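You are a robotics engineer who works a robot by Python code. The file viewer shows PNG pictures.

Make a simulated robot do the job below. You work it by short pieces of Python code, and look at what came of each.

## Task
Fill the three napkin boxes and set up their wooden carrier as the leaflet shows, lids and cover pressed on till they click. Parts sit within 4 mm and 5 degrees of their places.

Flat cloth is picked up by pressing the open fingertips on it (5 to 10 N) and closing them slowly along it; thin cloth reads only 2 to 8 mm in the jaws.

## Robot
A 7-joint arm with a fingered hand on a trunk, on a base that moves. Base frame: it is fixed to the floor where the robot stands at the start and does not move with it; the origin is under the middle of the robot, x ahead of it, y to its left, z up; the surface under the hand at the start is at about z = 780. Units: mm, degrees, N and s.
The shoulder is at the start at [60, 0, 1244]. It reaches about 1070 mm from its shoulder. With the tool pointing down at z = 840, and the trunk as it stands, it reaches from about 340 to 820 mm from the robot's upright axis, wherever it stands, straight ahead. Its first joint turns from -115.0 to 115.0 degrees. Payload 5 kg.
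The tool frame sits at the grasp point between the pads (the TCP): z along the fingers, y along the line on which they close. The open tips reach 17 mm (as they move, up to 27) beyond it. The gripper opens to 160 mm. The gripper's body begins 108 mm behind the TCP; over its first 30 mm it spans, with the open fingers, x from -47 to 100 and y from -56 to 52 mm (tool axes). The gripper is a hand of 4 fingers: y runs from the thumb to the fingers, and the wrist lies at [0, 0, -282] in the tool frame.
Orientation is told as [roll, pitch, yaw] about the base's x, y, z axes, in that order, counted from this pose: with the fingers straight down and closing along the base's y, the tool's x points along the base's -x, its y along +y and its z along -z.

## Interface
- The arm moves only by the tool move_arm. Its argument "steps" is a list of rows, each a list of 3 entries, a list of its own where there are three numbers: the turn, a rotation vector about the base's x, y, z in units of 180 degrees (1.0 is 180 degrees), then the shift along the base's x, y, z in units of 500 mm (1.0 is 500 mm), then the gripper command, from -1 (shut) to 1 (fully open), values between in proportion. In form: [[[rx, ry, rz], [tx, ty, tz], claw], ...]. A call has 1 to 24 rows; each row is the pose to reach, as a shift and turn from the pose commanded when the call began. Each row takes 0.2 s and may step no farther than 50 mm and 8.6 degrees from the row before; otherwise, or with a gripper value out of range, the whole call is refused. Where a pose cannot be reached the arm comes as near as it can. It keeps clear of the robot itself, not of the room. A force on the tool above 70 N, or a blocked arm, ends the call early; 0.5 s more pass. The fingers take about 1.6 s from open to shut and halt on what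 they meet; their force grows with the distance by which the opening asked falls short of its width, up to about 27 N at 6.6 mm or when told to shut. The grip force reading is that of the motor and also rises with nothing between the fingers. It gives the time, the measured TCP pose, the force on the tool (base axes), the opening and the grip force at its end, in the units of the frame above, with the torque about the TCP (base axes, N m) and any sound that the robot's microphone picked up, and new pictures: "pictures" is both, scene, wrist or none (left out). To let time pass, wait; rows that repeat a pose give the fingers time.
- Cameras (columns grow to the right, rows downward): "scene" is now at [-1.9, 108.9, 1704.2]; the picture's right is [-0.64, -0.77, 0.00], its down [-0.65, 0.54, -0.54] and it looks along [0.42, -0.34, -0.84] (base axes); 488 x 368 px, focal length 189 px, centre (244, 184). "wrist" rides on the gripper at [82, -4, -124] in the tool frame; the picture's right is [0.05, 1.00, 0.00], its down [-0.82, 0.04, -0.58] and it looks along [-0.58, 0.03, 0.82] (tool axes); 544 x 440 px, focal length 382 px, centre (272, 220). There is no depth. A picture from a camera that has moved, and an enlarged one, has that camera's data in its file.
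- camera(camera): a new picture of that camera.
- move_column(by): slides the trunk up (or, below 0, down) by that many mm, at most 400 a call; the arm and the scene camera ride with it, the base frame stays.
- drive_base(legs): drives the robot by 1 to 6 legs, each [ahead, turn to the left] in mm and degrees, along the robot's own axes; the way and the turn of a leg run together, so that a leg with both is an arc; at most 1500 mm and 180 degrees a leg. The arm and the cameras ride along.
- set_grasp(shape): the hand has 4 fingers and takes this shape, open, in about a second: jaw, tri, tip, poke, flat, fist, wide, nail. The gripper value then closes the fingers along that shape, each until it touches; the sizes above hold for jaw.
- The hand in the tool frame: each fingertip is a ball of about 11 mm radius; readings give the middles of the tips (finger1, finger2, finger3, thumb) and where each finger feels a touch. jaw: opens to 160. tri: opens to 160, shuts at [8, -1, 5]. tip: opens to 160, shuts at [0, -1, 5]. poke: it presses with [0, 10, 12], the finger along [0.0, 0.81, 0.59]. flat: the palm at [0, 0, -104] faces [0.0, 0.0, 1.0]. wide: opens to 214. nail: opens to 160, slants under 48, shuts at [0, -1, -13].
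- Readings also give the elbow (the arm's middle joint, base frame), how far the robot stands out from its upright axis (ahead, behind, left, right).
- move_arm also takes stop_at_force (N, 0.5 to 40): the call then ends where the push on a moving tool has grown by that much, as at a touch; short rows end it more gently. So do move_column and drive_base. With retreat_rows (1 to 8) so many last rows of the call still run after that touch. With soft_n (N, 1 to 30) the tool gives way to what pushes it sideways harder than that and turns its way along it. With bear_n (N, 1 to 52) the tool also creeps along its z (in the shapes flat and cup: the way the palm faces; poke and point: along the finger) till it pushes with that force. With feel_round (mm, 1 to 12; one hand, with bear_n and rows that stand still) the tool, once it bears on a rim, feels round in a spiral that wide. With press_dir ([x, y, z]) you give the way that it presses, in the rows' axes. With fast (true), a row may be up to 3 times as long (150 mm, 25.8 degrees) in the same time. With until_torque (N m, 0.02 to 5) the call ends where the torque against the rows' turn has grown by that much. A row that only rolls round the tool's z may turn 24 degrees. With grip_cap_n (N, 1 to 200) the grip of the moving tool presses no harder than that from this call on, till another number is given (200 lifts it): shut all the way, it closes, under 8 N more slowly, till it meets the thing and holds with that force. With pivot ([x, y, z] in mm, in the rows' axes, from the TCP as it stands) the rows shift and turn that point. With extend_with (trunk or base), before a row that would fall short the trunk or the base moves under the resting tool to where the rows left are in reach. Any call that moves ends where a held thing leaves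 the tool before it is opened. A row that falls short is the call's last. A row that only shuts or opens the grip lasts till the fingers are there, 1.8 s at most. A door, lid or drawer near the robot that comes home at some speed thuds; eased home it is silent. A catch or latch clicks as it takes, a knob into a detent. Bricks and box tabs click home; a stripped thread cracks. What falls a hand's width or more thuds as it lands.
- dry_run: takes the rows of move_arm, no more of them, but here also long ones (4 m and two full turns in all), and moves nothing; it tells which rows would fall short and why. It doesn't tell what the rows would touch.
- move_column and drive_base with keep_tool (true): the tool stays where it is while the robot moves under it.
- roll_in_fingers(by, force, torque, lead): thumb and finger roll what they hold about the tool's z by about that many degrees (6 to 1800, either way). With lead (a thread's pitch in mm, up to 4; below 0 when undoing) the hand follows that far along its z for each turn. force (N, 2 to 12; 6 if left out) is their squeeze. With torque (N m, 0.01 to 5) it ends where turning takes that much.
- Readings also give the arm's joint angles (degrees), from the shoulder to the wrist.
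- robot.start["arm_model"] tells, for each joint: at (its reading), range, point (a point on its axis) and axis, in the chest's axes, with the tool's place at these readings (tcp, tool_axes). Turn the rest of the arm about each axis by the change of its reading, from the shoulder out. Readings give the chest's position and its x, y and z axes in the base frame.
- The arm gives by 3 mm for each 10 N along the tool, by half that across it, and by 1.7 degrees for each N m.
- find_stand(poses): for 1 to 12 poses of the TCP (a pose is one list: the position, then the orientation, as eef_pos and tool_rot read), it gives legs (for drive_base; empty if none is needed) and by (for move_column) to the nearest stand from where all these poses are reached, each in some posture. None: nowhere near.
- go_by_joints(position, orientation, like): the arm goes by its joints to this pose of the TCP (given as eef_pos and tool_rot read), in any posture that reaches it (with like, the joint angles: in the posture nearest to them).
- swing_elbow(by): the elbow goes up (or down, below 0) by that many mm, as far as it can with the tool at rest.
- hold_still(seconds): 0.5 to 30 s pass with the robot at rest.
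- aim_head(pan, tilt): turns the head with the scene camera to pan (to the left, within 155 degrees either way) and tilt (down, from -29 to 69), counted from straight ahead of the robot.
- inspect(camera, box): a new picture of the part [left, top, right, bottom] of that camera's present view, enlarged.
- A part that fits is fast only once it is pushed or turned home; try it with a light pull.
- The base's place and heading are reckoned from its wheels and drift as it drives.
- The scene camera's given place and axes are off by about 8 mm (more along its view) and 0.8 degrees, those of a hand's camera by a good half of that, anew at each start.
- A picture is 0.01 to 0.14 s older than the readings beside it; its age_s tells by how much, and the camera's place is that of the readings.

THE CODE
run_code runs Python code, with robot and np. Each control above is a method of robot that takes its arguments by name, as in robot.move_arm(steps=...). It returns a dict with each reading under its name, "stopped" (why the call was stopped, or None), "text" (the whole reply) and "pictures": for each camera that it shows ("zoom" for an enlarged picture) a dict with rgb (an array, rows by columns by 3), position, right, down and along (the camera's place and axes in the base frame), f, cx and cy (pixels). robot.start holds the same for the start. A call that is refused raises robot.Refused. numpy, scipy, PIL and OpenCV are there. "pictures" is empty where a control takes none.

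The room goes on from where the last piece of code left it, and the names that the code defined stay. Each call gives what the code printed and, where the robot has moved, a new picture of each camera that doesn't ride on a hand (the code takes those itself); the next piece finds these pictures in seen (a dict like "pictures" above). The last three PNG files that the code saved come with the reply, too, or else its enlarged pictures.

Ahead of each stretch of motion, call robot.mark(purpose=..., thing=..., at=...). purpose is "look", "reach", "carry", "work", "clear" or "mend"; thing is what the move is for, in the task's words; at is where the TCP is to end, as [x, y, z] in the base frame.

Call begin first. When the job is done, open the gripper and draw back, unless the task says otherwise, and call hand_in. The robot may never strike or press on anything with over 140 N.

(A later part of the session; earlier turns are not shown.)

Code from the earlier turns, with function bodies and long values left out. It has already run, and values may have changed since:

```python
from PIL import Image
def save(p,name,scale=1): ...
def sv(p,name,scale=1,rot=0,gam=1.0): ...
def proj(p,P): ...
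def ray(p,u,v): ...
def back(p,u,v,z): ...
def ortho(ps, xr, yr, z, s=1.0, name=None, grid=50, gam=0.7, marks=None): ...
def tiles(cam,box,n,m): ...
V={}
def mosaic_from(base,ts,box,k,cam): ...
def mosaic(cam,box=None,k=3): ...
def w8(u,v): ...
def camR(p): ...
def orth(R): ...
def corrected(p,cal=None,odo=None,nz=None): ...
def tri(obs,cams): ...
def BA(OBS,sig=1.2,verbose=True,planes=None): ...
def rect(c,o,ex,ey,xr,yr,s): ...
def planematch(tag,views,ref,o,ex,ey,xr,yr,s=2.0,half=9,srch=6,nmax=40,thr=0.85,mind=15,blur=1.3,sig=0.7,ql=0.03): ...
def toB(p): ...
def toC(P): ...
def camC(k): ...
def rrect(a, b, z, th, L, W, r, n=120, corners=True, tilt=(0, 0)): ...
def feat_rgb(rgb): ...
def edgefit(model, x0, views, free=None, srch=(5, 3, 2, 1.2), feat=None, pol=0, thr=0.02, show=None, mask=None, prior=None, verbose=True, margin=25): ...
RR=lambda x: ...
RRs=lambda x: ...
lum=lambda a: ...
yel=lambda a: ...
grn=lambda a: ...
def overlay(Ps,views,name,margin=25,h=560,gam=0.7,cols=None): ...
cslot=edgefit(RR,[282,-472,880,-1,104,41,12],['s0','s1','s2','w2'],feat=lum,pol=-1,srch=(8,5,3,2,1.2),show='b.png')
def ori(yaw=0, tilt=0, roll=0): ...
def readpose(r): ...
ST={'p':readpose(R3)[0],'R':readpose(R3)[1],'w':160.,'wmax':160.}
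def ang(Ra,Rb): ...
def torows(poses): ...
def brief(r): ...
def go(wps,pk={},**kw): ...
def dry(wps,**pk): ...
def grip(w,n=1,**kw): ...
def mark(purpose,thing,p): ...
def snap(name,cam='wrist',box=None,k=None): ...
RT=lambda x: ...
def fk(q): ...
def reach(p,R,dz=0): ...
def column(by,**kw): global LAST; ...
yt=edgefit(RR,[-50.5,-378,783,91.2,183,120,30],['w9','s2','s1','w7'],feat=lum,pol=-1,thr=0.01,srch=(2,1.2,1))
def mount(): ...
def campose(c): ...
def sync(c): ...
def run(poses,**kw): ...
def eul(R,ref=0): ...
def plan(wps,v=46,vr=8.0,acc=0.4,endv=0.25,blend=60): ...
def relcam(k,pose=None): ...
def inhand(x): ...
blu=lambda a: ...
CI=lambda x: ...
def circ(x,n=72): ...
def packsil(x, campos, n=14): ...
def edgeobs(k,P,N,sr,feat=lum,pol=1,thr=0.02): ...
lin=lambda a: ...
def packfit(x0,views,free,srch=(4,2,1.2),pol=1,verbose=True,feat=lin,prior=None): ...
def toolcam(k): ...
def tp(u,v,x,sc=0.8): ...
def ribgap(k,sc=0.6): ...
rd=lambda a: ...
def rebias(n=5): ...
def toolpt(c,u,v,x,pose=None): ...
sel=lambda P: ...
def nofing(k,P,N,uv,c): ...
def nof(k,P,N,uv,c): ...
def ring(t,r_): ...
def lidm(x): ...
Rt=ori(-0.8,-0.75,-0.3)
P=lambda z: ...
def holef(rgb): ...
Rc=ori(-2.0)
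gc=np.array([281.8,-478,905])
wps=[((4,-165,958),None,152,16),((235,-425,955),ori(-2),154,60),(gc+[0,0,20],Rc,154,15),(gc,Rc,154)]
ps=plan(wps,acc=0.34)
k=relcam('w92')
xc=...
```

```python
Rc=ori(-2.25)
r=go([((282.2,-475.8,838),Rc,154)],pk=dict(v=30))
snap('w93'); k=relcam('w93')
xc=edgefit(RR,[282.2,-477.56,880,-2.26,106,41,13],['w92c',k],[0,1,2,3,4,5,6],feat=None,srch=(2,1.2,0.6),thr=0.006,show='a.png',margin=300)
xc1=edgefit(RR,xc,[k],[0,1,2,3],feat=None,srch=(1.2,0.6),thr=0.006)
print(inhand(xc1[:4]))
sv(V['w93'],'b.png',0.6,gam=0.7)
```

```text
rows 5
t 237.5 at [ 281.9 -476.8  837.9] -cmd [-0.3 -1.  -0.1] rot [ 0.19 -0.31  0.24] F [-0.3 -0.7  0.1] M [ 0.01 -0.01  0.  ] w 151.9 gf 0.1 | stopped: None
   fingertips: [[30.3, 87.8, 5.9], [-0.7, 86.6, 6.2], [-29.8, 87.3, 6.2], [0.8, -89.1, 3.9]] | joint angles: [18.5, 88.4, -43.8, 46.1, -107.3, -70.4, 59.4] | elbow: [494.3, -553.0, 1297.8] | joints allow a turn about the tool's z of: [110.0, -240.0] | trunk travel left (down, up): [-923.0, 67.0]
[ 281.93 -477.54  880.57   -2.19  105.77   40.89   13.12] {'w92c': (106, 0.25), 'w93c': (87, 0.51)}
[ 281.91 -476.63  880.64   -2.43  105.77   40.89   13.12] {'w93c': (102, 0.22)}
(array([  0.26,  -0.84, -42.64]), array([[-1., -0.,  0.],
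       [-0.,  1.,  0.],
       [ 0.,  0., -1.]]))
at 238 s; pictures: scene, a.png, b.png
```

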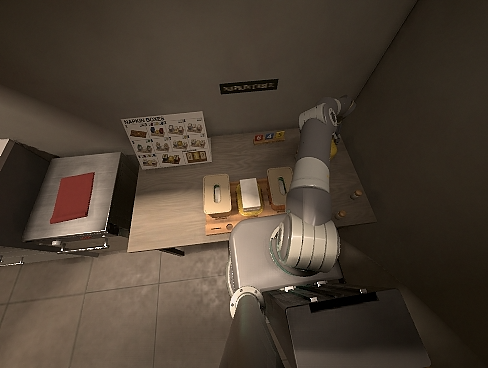

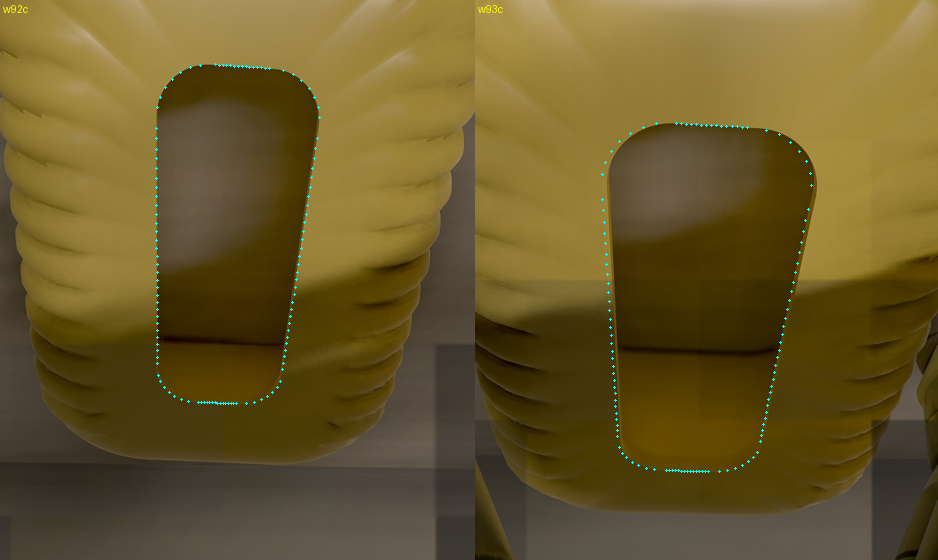

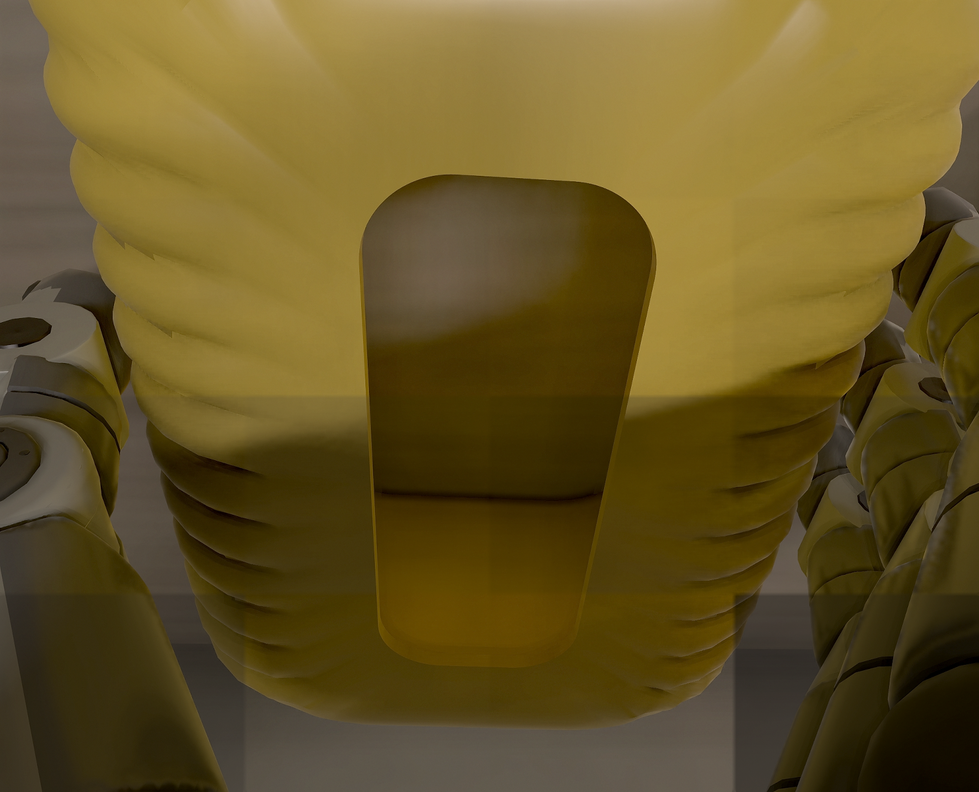

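```python
r=grip(120,grip_cap_n=15)
mark('carry','yellow cover onto the yellow base',(-0.2,3.5,853))
p=ST['p'].copy()
r=run([(p+[0,0,5],ST['R'],120),(p+[0,0,22],ST['R'],120)])
snap('w94'); k=relcam('w94')
xc1=edgefit(RT,[281.9,-477,902.6,-2.4,105.77,40.89,13.12,0,0],[k],[0,1,2,3,7,8],feat=None,srch=(2,1.2,0.6),thr=0.006,show='a.png',margin=400)
xc2=edgefit(RR,[281.9,-477,902.6,-2.4,105.77,40.89,13.12],[k],[0,1,2,3],feat=None,srch=(2,1.2,0.6),thr=0.006)
print(inhand(xc1))
sv(V['w94'],'b.png',0.6,gam=0.7)
```

```text
t 238.8 at [ 282.2 -476.6  838. ] -cmd [-0.  -0.8  0. ] rot [ 0.19 -0.41  0.34] F [-0.2  0.7  0.2] M [ 0.07 -0.01  0.02] w 128.5 gf 15.2 | stopped: None
   mean force: [-0.02, 0.33, 0.26] | fingertips: [[29.6, 73.0, 6.6], [-0.6, 73.0, 6.4], [-29.7, 73.2, 7.2], [-0.4, -80.4, 4.3]] | touch: [[29.7, 65.4, 5.8], [-0.4, 65.1, 6.4], [-30.1, 65.1, 6.1], [0.1, -70.1, -4.1]] | joint angles: [18.5, 88.3, -43.8, 46.3, -107.2, -70.3, 59.3] | elbow: [494.3, -553.0, 1297.8] | joints allow a turn about the tool's z of: [110.0, -240.0] | trunk travel left (down, up): [-923.0, 67.0]
t 239.8 at [ 282.1 -476.2  859.4] -cmd [-0.1 -0.4 -0.6] rot [ 0.19 -0.41  0.34] F [ 0.1 -0.7 -1.4] M [ 0.02 -0.03  0.01] w 127.7 gf 15.0 | stopped: None
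   fingertips: [[29.6, 73.0, 6.6], [-0.6, 73.0, 6.4], [-29.7, 73.2, 7.2], [-0.4, -80.4, 4.3]] | touch: [[30.1, 64.1, 6.2], [0.3, 65.6, 6.0], [-29.9, 65.3, 5.5], [-0.1, -70.1, -5.5]] | joint angles: [17.6, 85.8, -44.1, 48.8, -107.2, -71.1, 58.8] | elbow: [501.3, -550.6, 1314.8] | joints allow a turn about the tool's z of: [110.0, -240.0] | trunk travel left (down, up): [-923.0, 67.0]
[ 281.77 -478.6   902.76   -2.31  105.77   40.89   13.12   -0.3     0.28] {'w94c': (108, 0.05)}
[ 281.94 -478.58  902.45   -2.42  105.77   40.89   13.12] {'w94c': (116, 0.5)}
(array([  0.32,  -2.82, -42.76]), array([[-1.  , -0.  , -0.  ],
       [-0.  ,  1.  ,  0.01],
       [ 0.  ,  0.01, -1.  ]]))
at 240 s; pictures: scene, a.png, b.png
```

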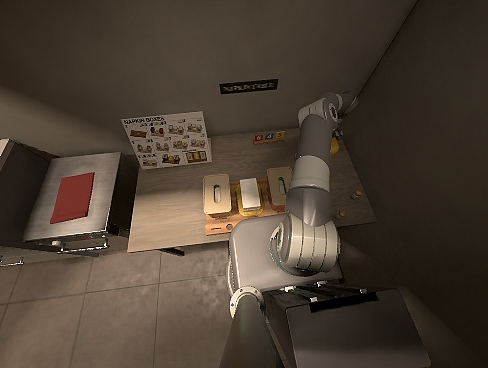

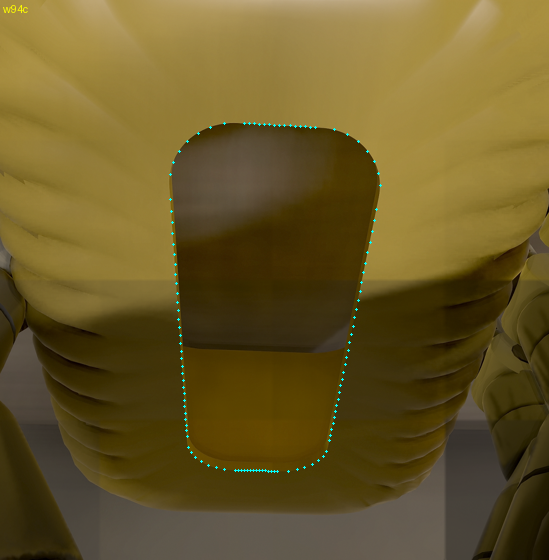

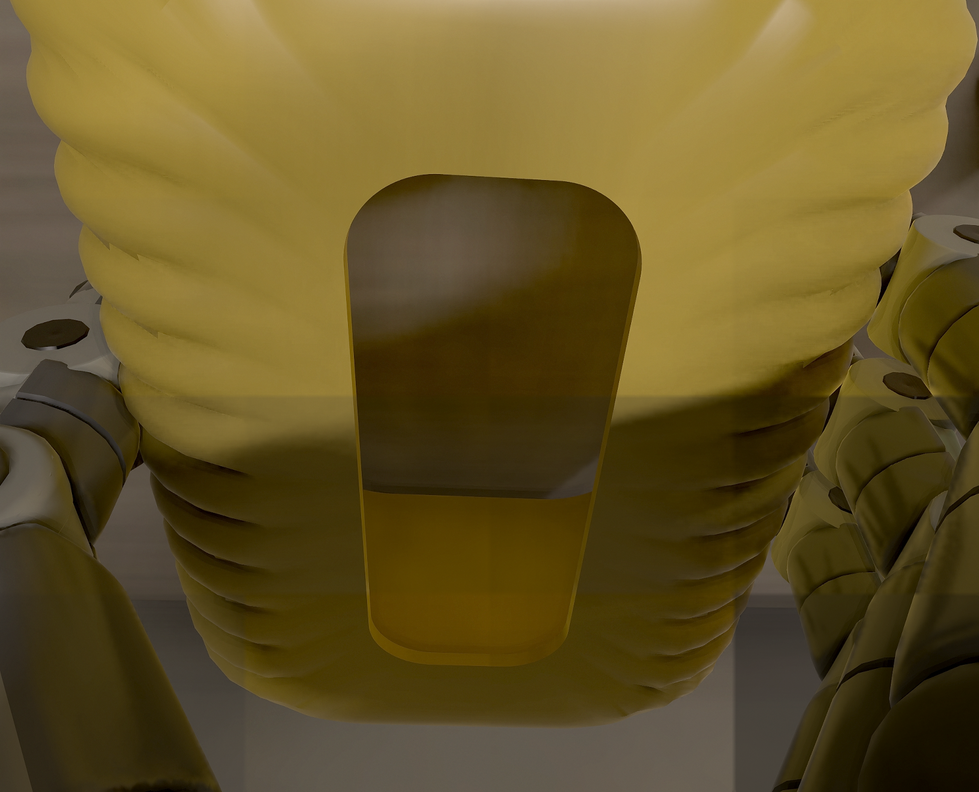

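```python
Rt=ori(0.05)
wps=[((262,-445,1003),None,None,60),((0.3,4.8,1003),Rt,None,18),((0.3,4.8,948),None,None)]
ps=plan(wps,v=46,acc=0.3)
for p,R,w in ps: print(p.round(0),eul(R).round(0),round(w))
dry(wps,v=46,acc=0.3)
r=go(wps,pk=dict(v=46,acc=0.3))
snap('w95'); k=relcam('w95'); snap('s95','scene',[195,160,310,235])
sv(V['w95'],'a.png',1,gam=0.9); sv(V['s95'],'b.png',2,gam=0.9)
```

```text
[ 280. -473.  873.] [-2. -0.  0.] 120
[ 277. -467.  899.] [-2. -0.  0.] 120
[ 271. -459.  939.] [-2. -0.  0.] 120
[ 261. -443.  980.] [-2. -0.  0.] 120
[ 241. -410. 1001.] [-2. -0.  0.] 120
[ 219. -371. 1003.] [-2. -0.  0.] 120
[ 196. -331. 1003.] [-2. -0.  0.] 120
[ 173. -292. 1003.] [-1. -0.  0.] 120
[ 150. -253. 1003.] [-1. -0.  0.] 120
[ 128. -214. 1003.] [-1. -0.  0.] 120
[ 105. -175. 1003.] [-1. -0.  0.] 120
[  82. -136. 1003.] [-1. -0.  0.] 120
[  59.  -96. 1003.] [-0. -0.  0.] 120
[  36.  -57. 1003.] [-0. -0.  0.] 120
[  14.  -18. 1003.] [-0. -0.  0.] 120
[  0.   5. 984.] [ 0. -0.  0.] 120
[  0.   5. 959.] [ 0. -0.  0.] 120
[  0.   5. 948.] [ 0. -0.  0.] 120
18 rows: every row is in reach
fingertips at the last pose, as now bent (base frame): [[491.0, -251.0, 942.0], [520.0, -257.0, 942.0], [549.0, -263.0, 941.0], [488.0, -407.0, 944.0]]
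rows 18
t 243.9 at [ -1.5   4.  948.9] -cmd [-1.8 -0.8  0.9] rot [-0.2  -0.1  -0.06] F [-0.5  0.2 -0.7] M [-0.    0.01 -0.01] w 127.6 gf 14.7 | stopped: None
   fingertips: [[29.6, 73.0, 6.6], [-0.6, 73.0, 6.4], [-29.7, 73.2, 7.2], [-0.4, -80.4, 4.3]] | touch: [[29.0, 65.4, 5.8], [-0.7, 65.0, 5.9], [-30.3, 64.8, 5.6], [0.1, -70.1, -5.7]] | joint angles: [-51.4, 42.0, -39.4, 139.5, -94.3, -29.5, 42.2] | elbow: [396.5, -179.2, 1578.6] | joints allow a turn about the tool's z of: [130.0, -260.0] | trunk travel left (down, up): [-923.0, 67.0]
at 244 s; pictures: scene, a.png, b.png
```

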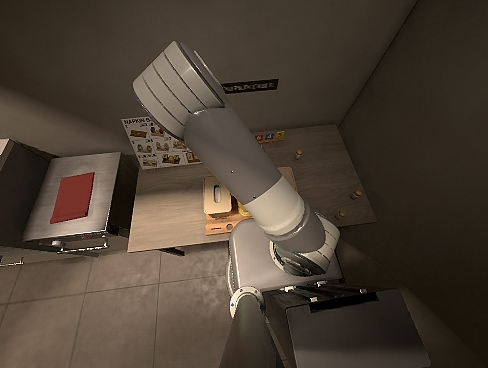

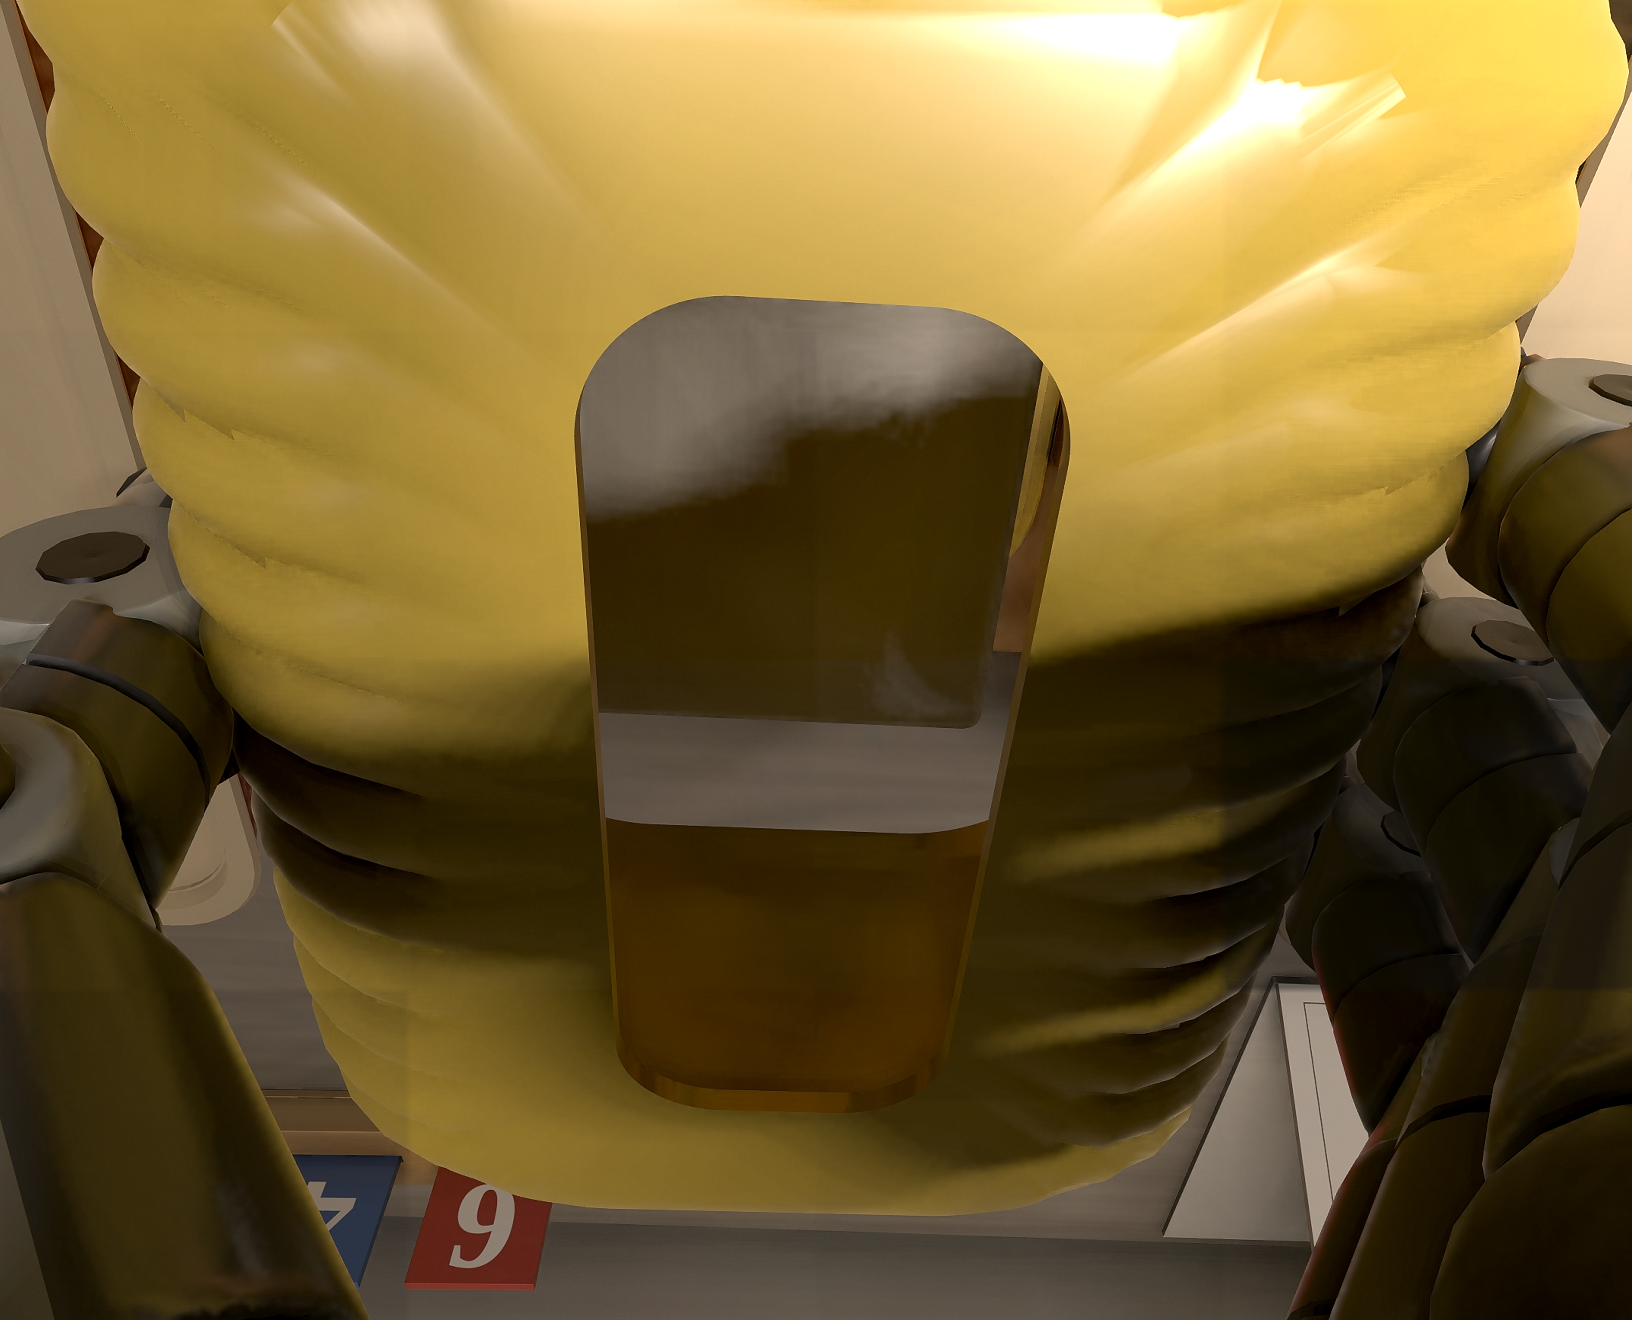

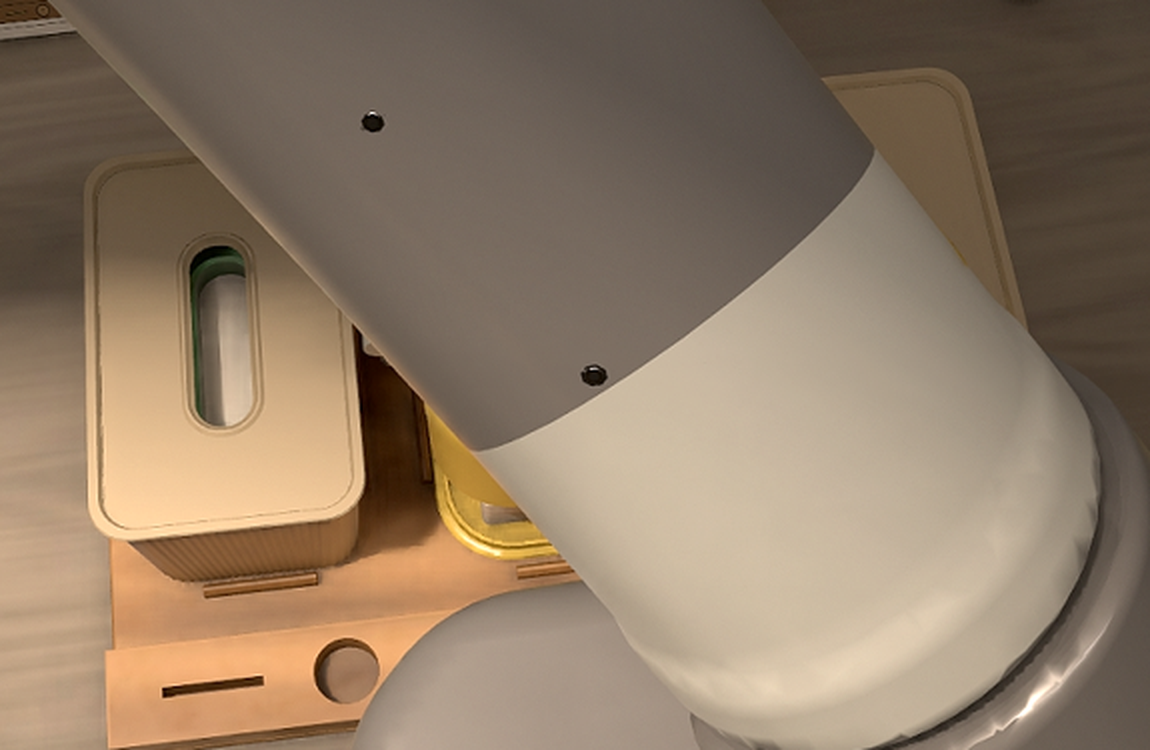

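```python
xc1=edgefit(RT,[0,2,990.8,0,105.77,40.89,13.12,0,0],[k],[0,1,2,3,7,8],feat=None,srch=(2,1.2,0.6),thr=0.006)
c=camC(k)
ortho(c,(0,130),(20,85),795,10,'a.png',grid=5,gam=0.7);
ortho(c,(0,100),(-20,60),875,10,'b.png',grid=5,gam=0.7);
# lid edges
ortho(c,(-60,110),(-125,125),921.3,6,'c.png',grid=10,gam=0.7);
q=np.array([back(c,u,v,990.8-100) for u,v in [(700,825),(800,829),(900,833)]]); print('cover inner far edge',q.round(1))
```

```text
[  0.38   2.1  990.83  -0.01 105.77  40.89  13.12  -0.31   0.31] {'w95c': (115, 0.07)}
cover inner far edge [[ 98.2 -16.  890.8]
 [ 98.2   6.3 890.8]
 [ 98.2  28.7 890.8]]
at 244 s; pictures: a.png, b.png, c.png
```

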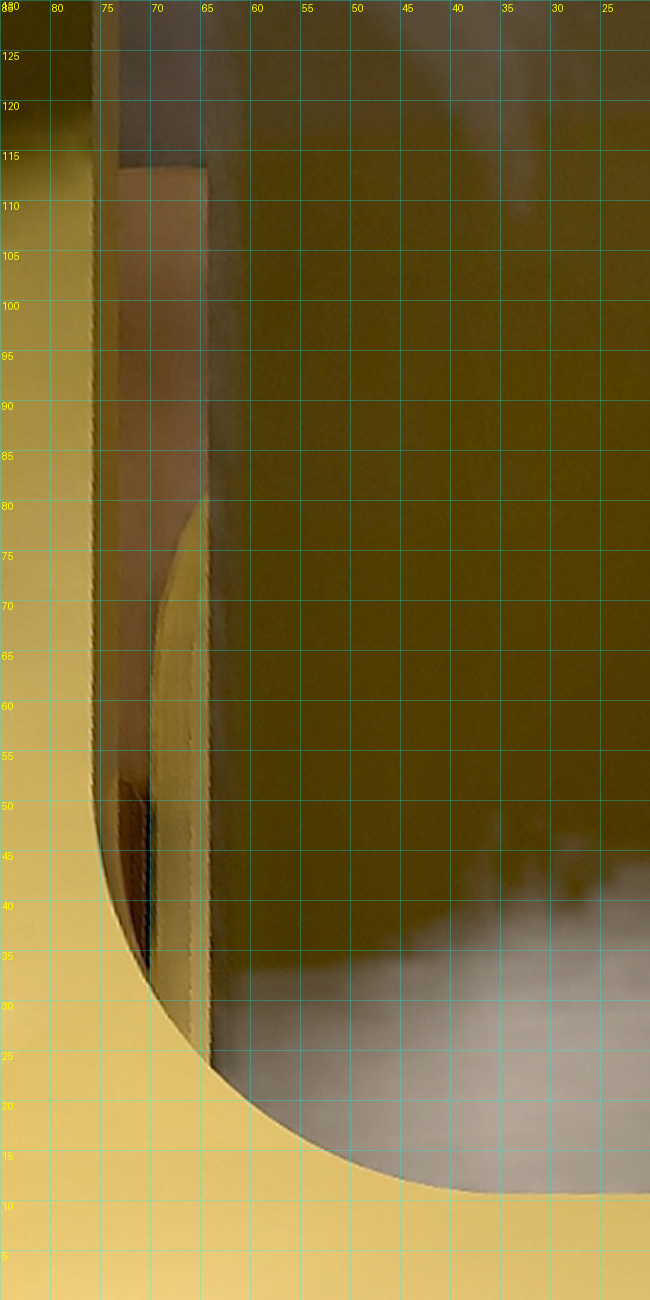

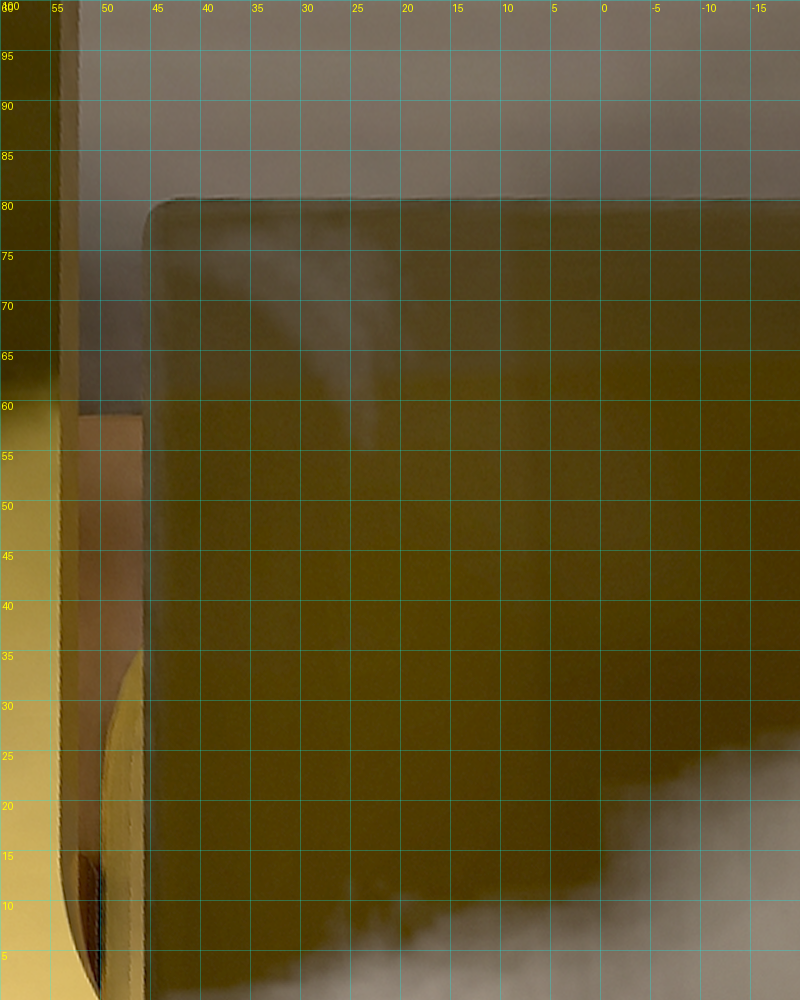

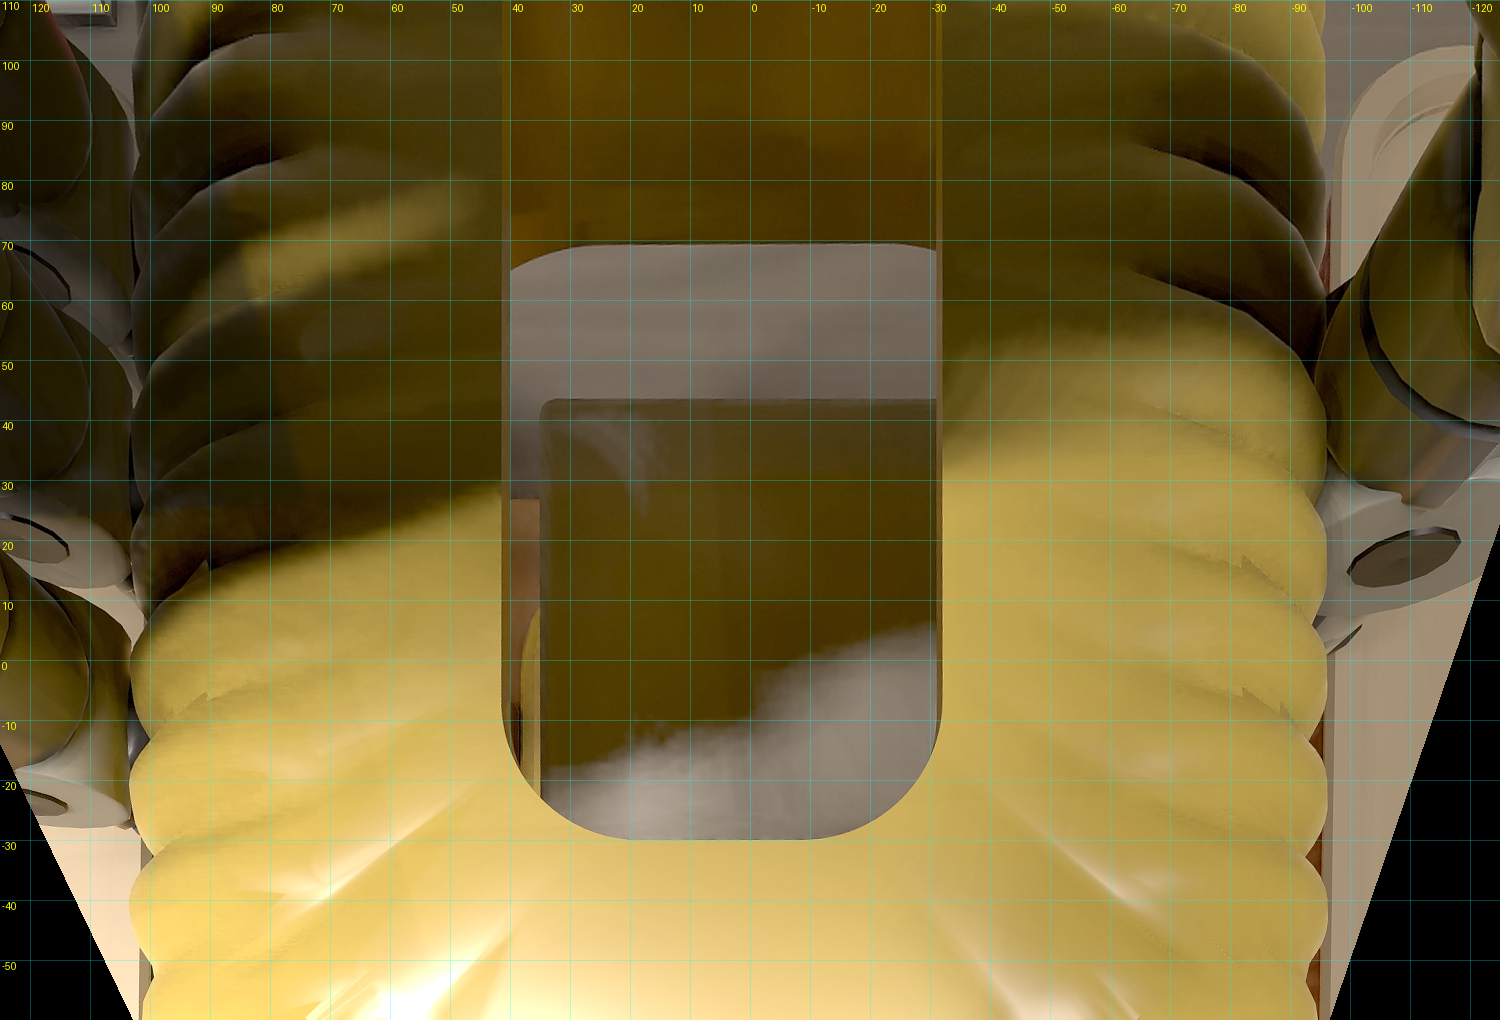

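```python
Rt=ori(0.05,0.25,0.25)
P=lambda z:(np.array([1.5,5.4,z]),Rt,120)
r=run([P(938),P(915),P(888),P(872),P(866)])
r=run([P(862),P(859),P(857),P(855),P(853),P(851.5)],stop_at_force=5)
snap('w96'); k=relcam('w96'); snap('s96','scene',[225,190,275,230])
xc1=edgefit(RT,[1.3,2.4,ST['p'][2]+42.8,0,105.77,40.89,13.12,0,0],[k],[0,1,2,3,7,8],feat=None,srch=(2,1.2,0.6),thr=0.006)
sv(V['w96'],'a.png',0.6,gam=0.9); sv(V['s96'],'b.png',4,gam=0.9)
```

```text
t 245.2 at [  0.9   4.7 865.9] -cmd [-0.6 -0.7 -0.1] rot [0.05 0.05 0.04] F [ 0.6 -0.6 -1.7] M [-0.02 -0.04 -0.02] w 127.6 gf 15.4 | stopped: None
   fingertips: [[29.6, 73.0, 6.6], [-0.6, 73.0, 6.4], [-29.7, 73.2, 7.2], [-0.4, -80.4, 4.3]] | touch: [[29.7, 64.7, 6.0], [-0.3, 64.9, 5.8], [-30.4, 65.6, 6.1], [-0.3, -69.9, -5.2]] | joint angles: [-44.2, 54.9, -30.1, 134.6, -69.9, -29.0, 21.0] | elbow: [461.1, -173.0, 1507.2] | joints allow a turn about the tool's z of: [330.0, -240.0] | trunk travel left (down, up): [-923.0, 67.0]
t 247.0 at [  0.2   6.6 853.6] -cmd [-1.3  1.2 -0. ] rot [-0.15 -0.05  0.04] F [-0.6 -1.3  1. ] M [-0.01 -0.01 -0.05] w 126.8 gf 14.6 | stopped: stopped in row 6: the force on the tool changed by as much as was asked; the commanded pose now lies on the row's line, as far along as the tool got
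   fingertips: [[29.6, 73.0, 6.6], [-0.6, 73.0, 6.4], [-29.6, 73.3, 5.9], [-0.7, -80.9, 4.0]] | touch: [[30.5, 64.3, 6.0], [-0.9, 64.7, 5.6], [-30.4, 65.3, 6.2], [-1.4, -70.6, -5.5]] | joint angles: [-44.0, 56.8, -29.4, 133.9, -66.6, -29.3, 18.7] | elbow: [466.4, -170.2, 1495.1] | joints allow a turn about the tool's z of: [320.0, -230.0] | trunk travel left (down, up): [-922.0, 68.0] | stopped in row 6: the force on the tool changed by as much as was asked; the commanded pose now lies on the row's line, as far along as the tool got
[  2.47   2.38 894.04   0.33 105.77  40.89  13.12   0.08  -2.12] {'w96c': (111, 0.25)}
at 247 s; pictures: scene, a.png, b.png
```

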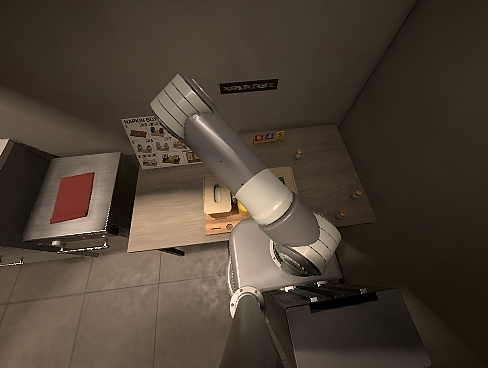

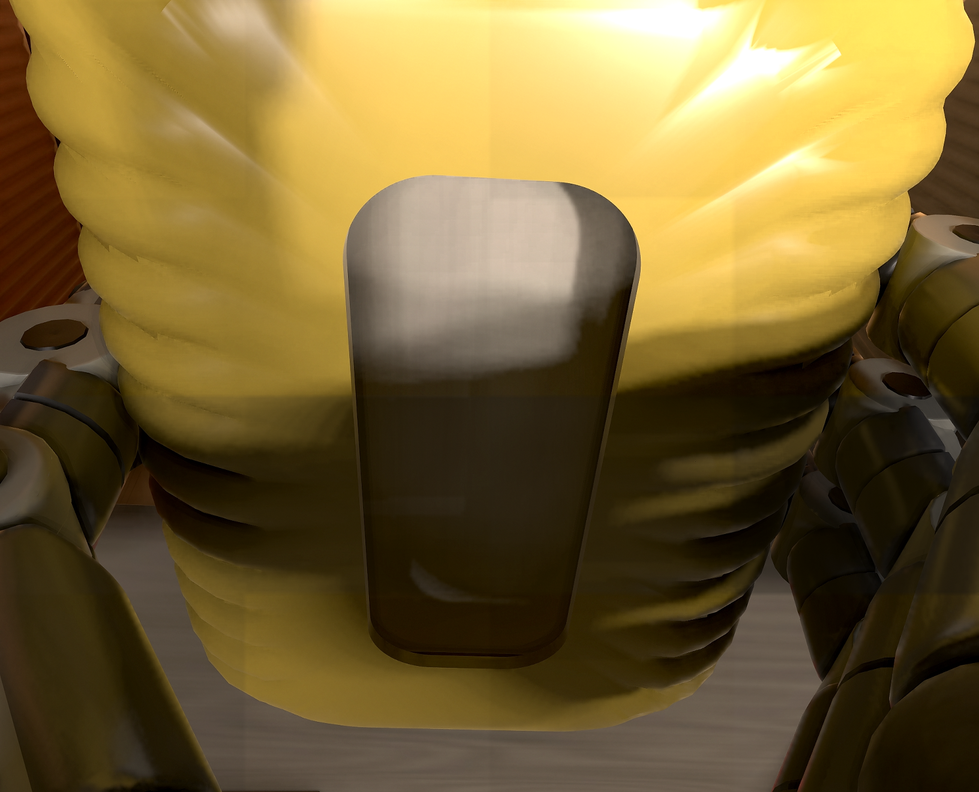

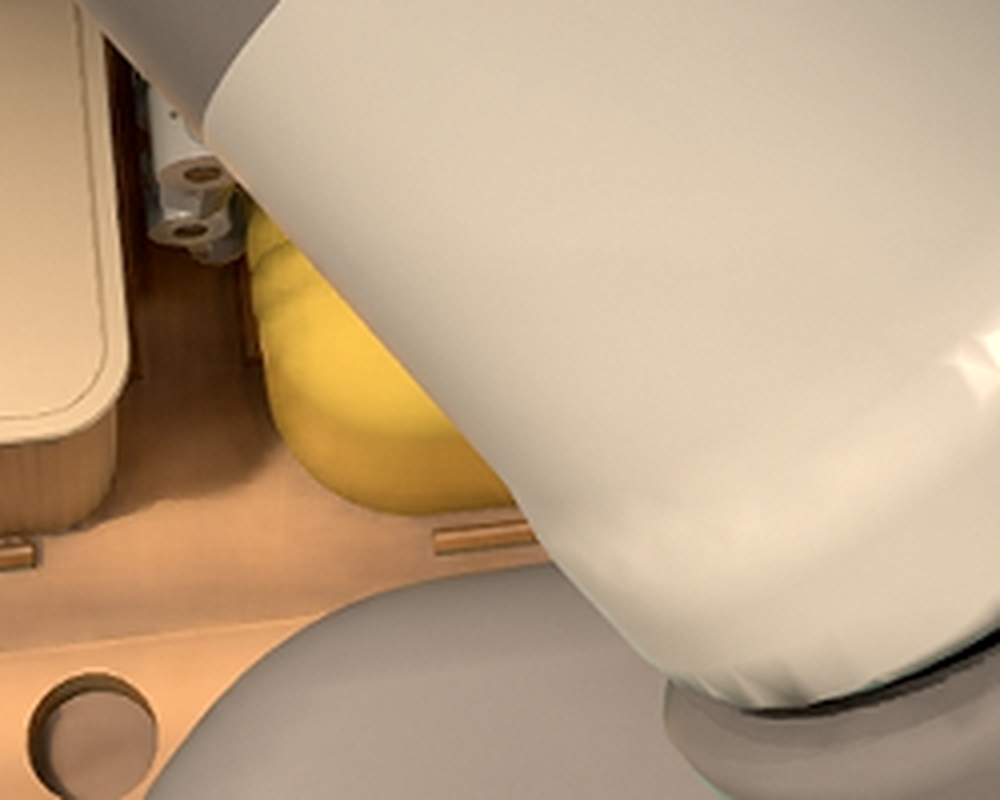

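```python
mark('work','yellow cover (press home, light pull)',(1.5,5.4,851))
z0=ST['p'][2]; ST['p']=np.array([1.5,5.4,z0]); ST['R']=Rt
r=run([P(z0-1.5),P(z0-3),P(z0-4),P(z0-4),P(z0-4)],stop_at_force=16)
snap('w97'); k=relcam('w97')
d=np.abs(V['w97']['rgb'].astype(float)-V['w96']['rgb']).mean(2)
Image.fromarray(np.clip(d*5,0,255).astype(np.uint8)).resize((816,660)).save('a.png')
```

```text
t 248.2 at [  0.7   6.3 851.4] -cmd [-0.8  0.9  1.8] rot [-0.05 -0.05 -0.06] F [-2.8  0.2  7.6] M [-0.02 -0.   -0.11] w 126.9 gf 14.4 | stopped: None
   mean force: [-1.86, 0.5, 7.84] | fingertips: [[29.6, 73.0, 6.6], [-0.6, 73.0, 6.4], [-29.6, 73.3, 5.9], [-0.7, -80.9, 4.0]] | touch: [[30.4, 63.4, 6.6], [-0.4, 64.5, 5.8], [-30.6, 64.7, 5.3], [-0.3, -69.3, -5.1]] | joint angles: [-43.7, 57.1, -29.2, 133.6, -66.4, -29.5, 18.6] | elbow: [466.5, -171.5, 1493.6] | joints allow a turn about the tool's z of: [320.0, -230.0] | trunk travel left (down, up): [-922.0, 68.0] | heard: snap
at 248 s; pictures: scene, a.png
```

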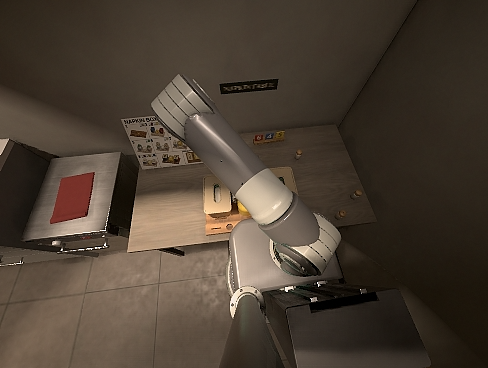

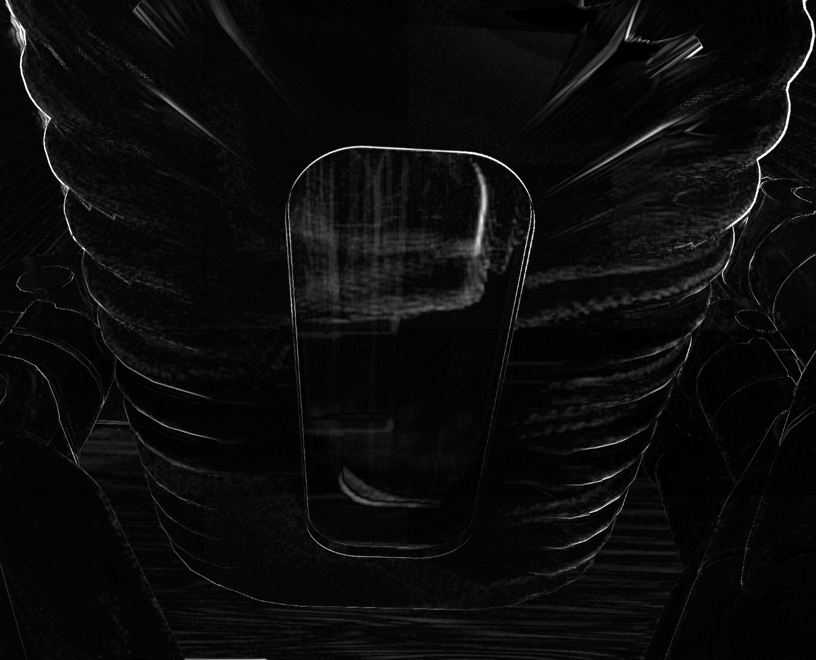

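```python
P=lambda z:(np.array([1.1,5.4,z]),Rt,120)
r=run([P(852),P(854.3),P(854.3),P(854.3),P(854.3)])
snap('s98','scene',[280,135,365,235])
sv(V['s98'],'a.png',2.5,gam=0.8)
```

```text
t 249.3 at [  0.7   4.9 854.1] -cmd [-0.4 -0.5 -0.2] rot [ 0.05  0.05 -0.06] F [-0.6 -0.2 -3.2] M [-0.03  0.03 -0.01] w 126.9 gf 15.3 | stopped: None
   mean force: [-0.46, 0.34, -2.84] | fingertips: [[29.6, 73.0, 6.6], [-0.6, 73.0, 6.4], [-29.6, 73.3, 5.9], [-0.7, -80.9, 4.0]] | touch: [[29.9, 64.0, 6.6], [-0.5, 64.5, 5.5], [-30.8, 65.0, 6.1], [-0.2, -70.2, -4.4]] | joint angles: [-43.7, 56.8, -29.3, 133.8, -66.8, -29.3, 18.7] | elbow: [464.4, -171.2, 1493.5] | joints allow a turn about the tool's z of: [320.0, -230.0] | trunk travel left (down, up): [-922.0, 68.0]
at 249 s; pictures: scene, a.png
```

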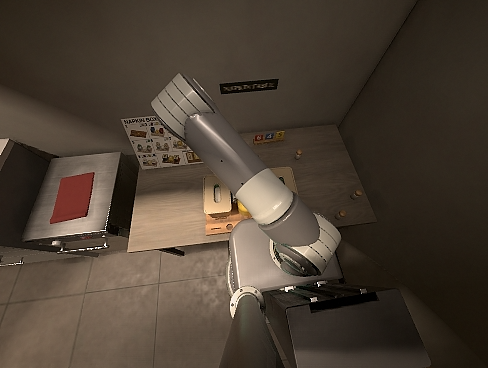

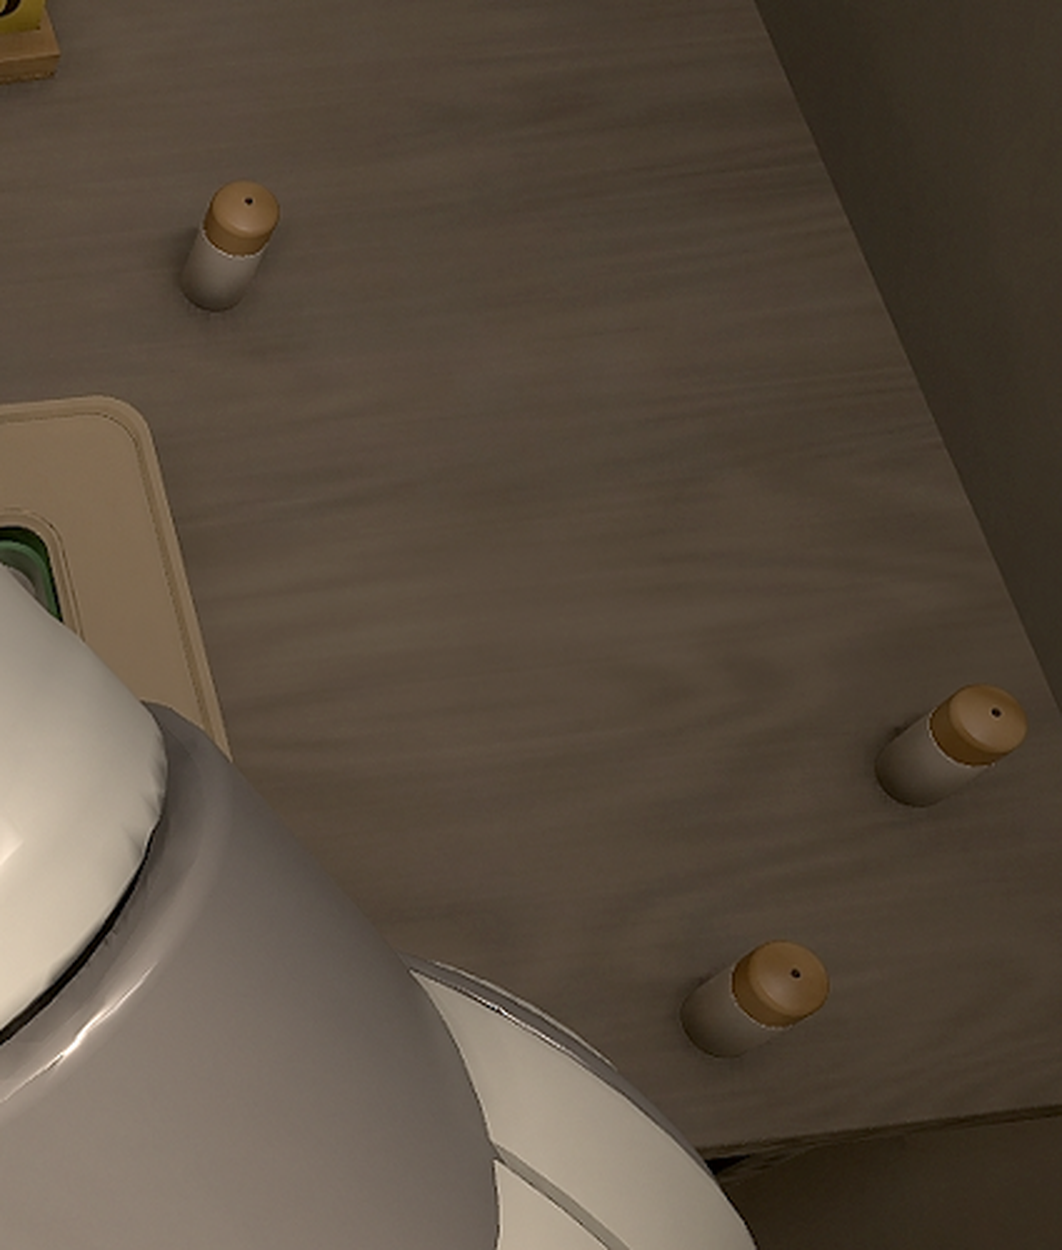

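```python
mark('clear','yellow cover on its base',(1.1,3.4,950))
r=run([P(852.3),P(852.3),(np.array([1.1,5.0,852.3]),Rt,134),(np.array([1.1,3.4,852.3]),Rt,141),(np.array([1.1,3.4,852.3]),Rt,141)])
snap('w99'); k=relcam('w99')
ortho(camC('s92'),(-190,-90),(60,270),804,7,'a.png',grid=10,gam=1.0);
snap('s99','scene',[250,125,295,150]); 
r_=robot.inspect(camera='scene',box=[252,125,290,150]); sv(r_['pictures']['zoom'],'b.png',3,gam=0.7)
ortho(camC('w61c'),(330,470),(-300,-60),800,6,'c.png',grid=10,gam=0.7);
```

```text
t 251.2 at [  1.4   2.1 853.2] -cmd [ 0.3 -1.3  0.9] rot [ 0.05  0.05 -0.06] F [-0.6 -0.1 -0.4] M [-0.01  0.02 -0.03] w 140.3 gf 0.1 | stopped: None
   fingertips: [[30.1, 82.4, 5.5], [0.3, 81.2, 5.9], [-29.0, 81.0, 6.4], [0.5, -84.3, 3.8]] | joint angles: [-43.5, 57.1, -29.3, 133.8, -66.3, -29.5, 18.1] | elbow: [470.4, -173.4, 1495.2] | joints allow a turn about the tool's z of: [320.0, -230.0] | trunk travel left (down, up): [-922.0, 68.0]
at 251 s; pictures: scene, a.png, b.png, c.png
```

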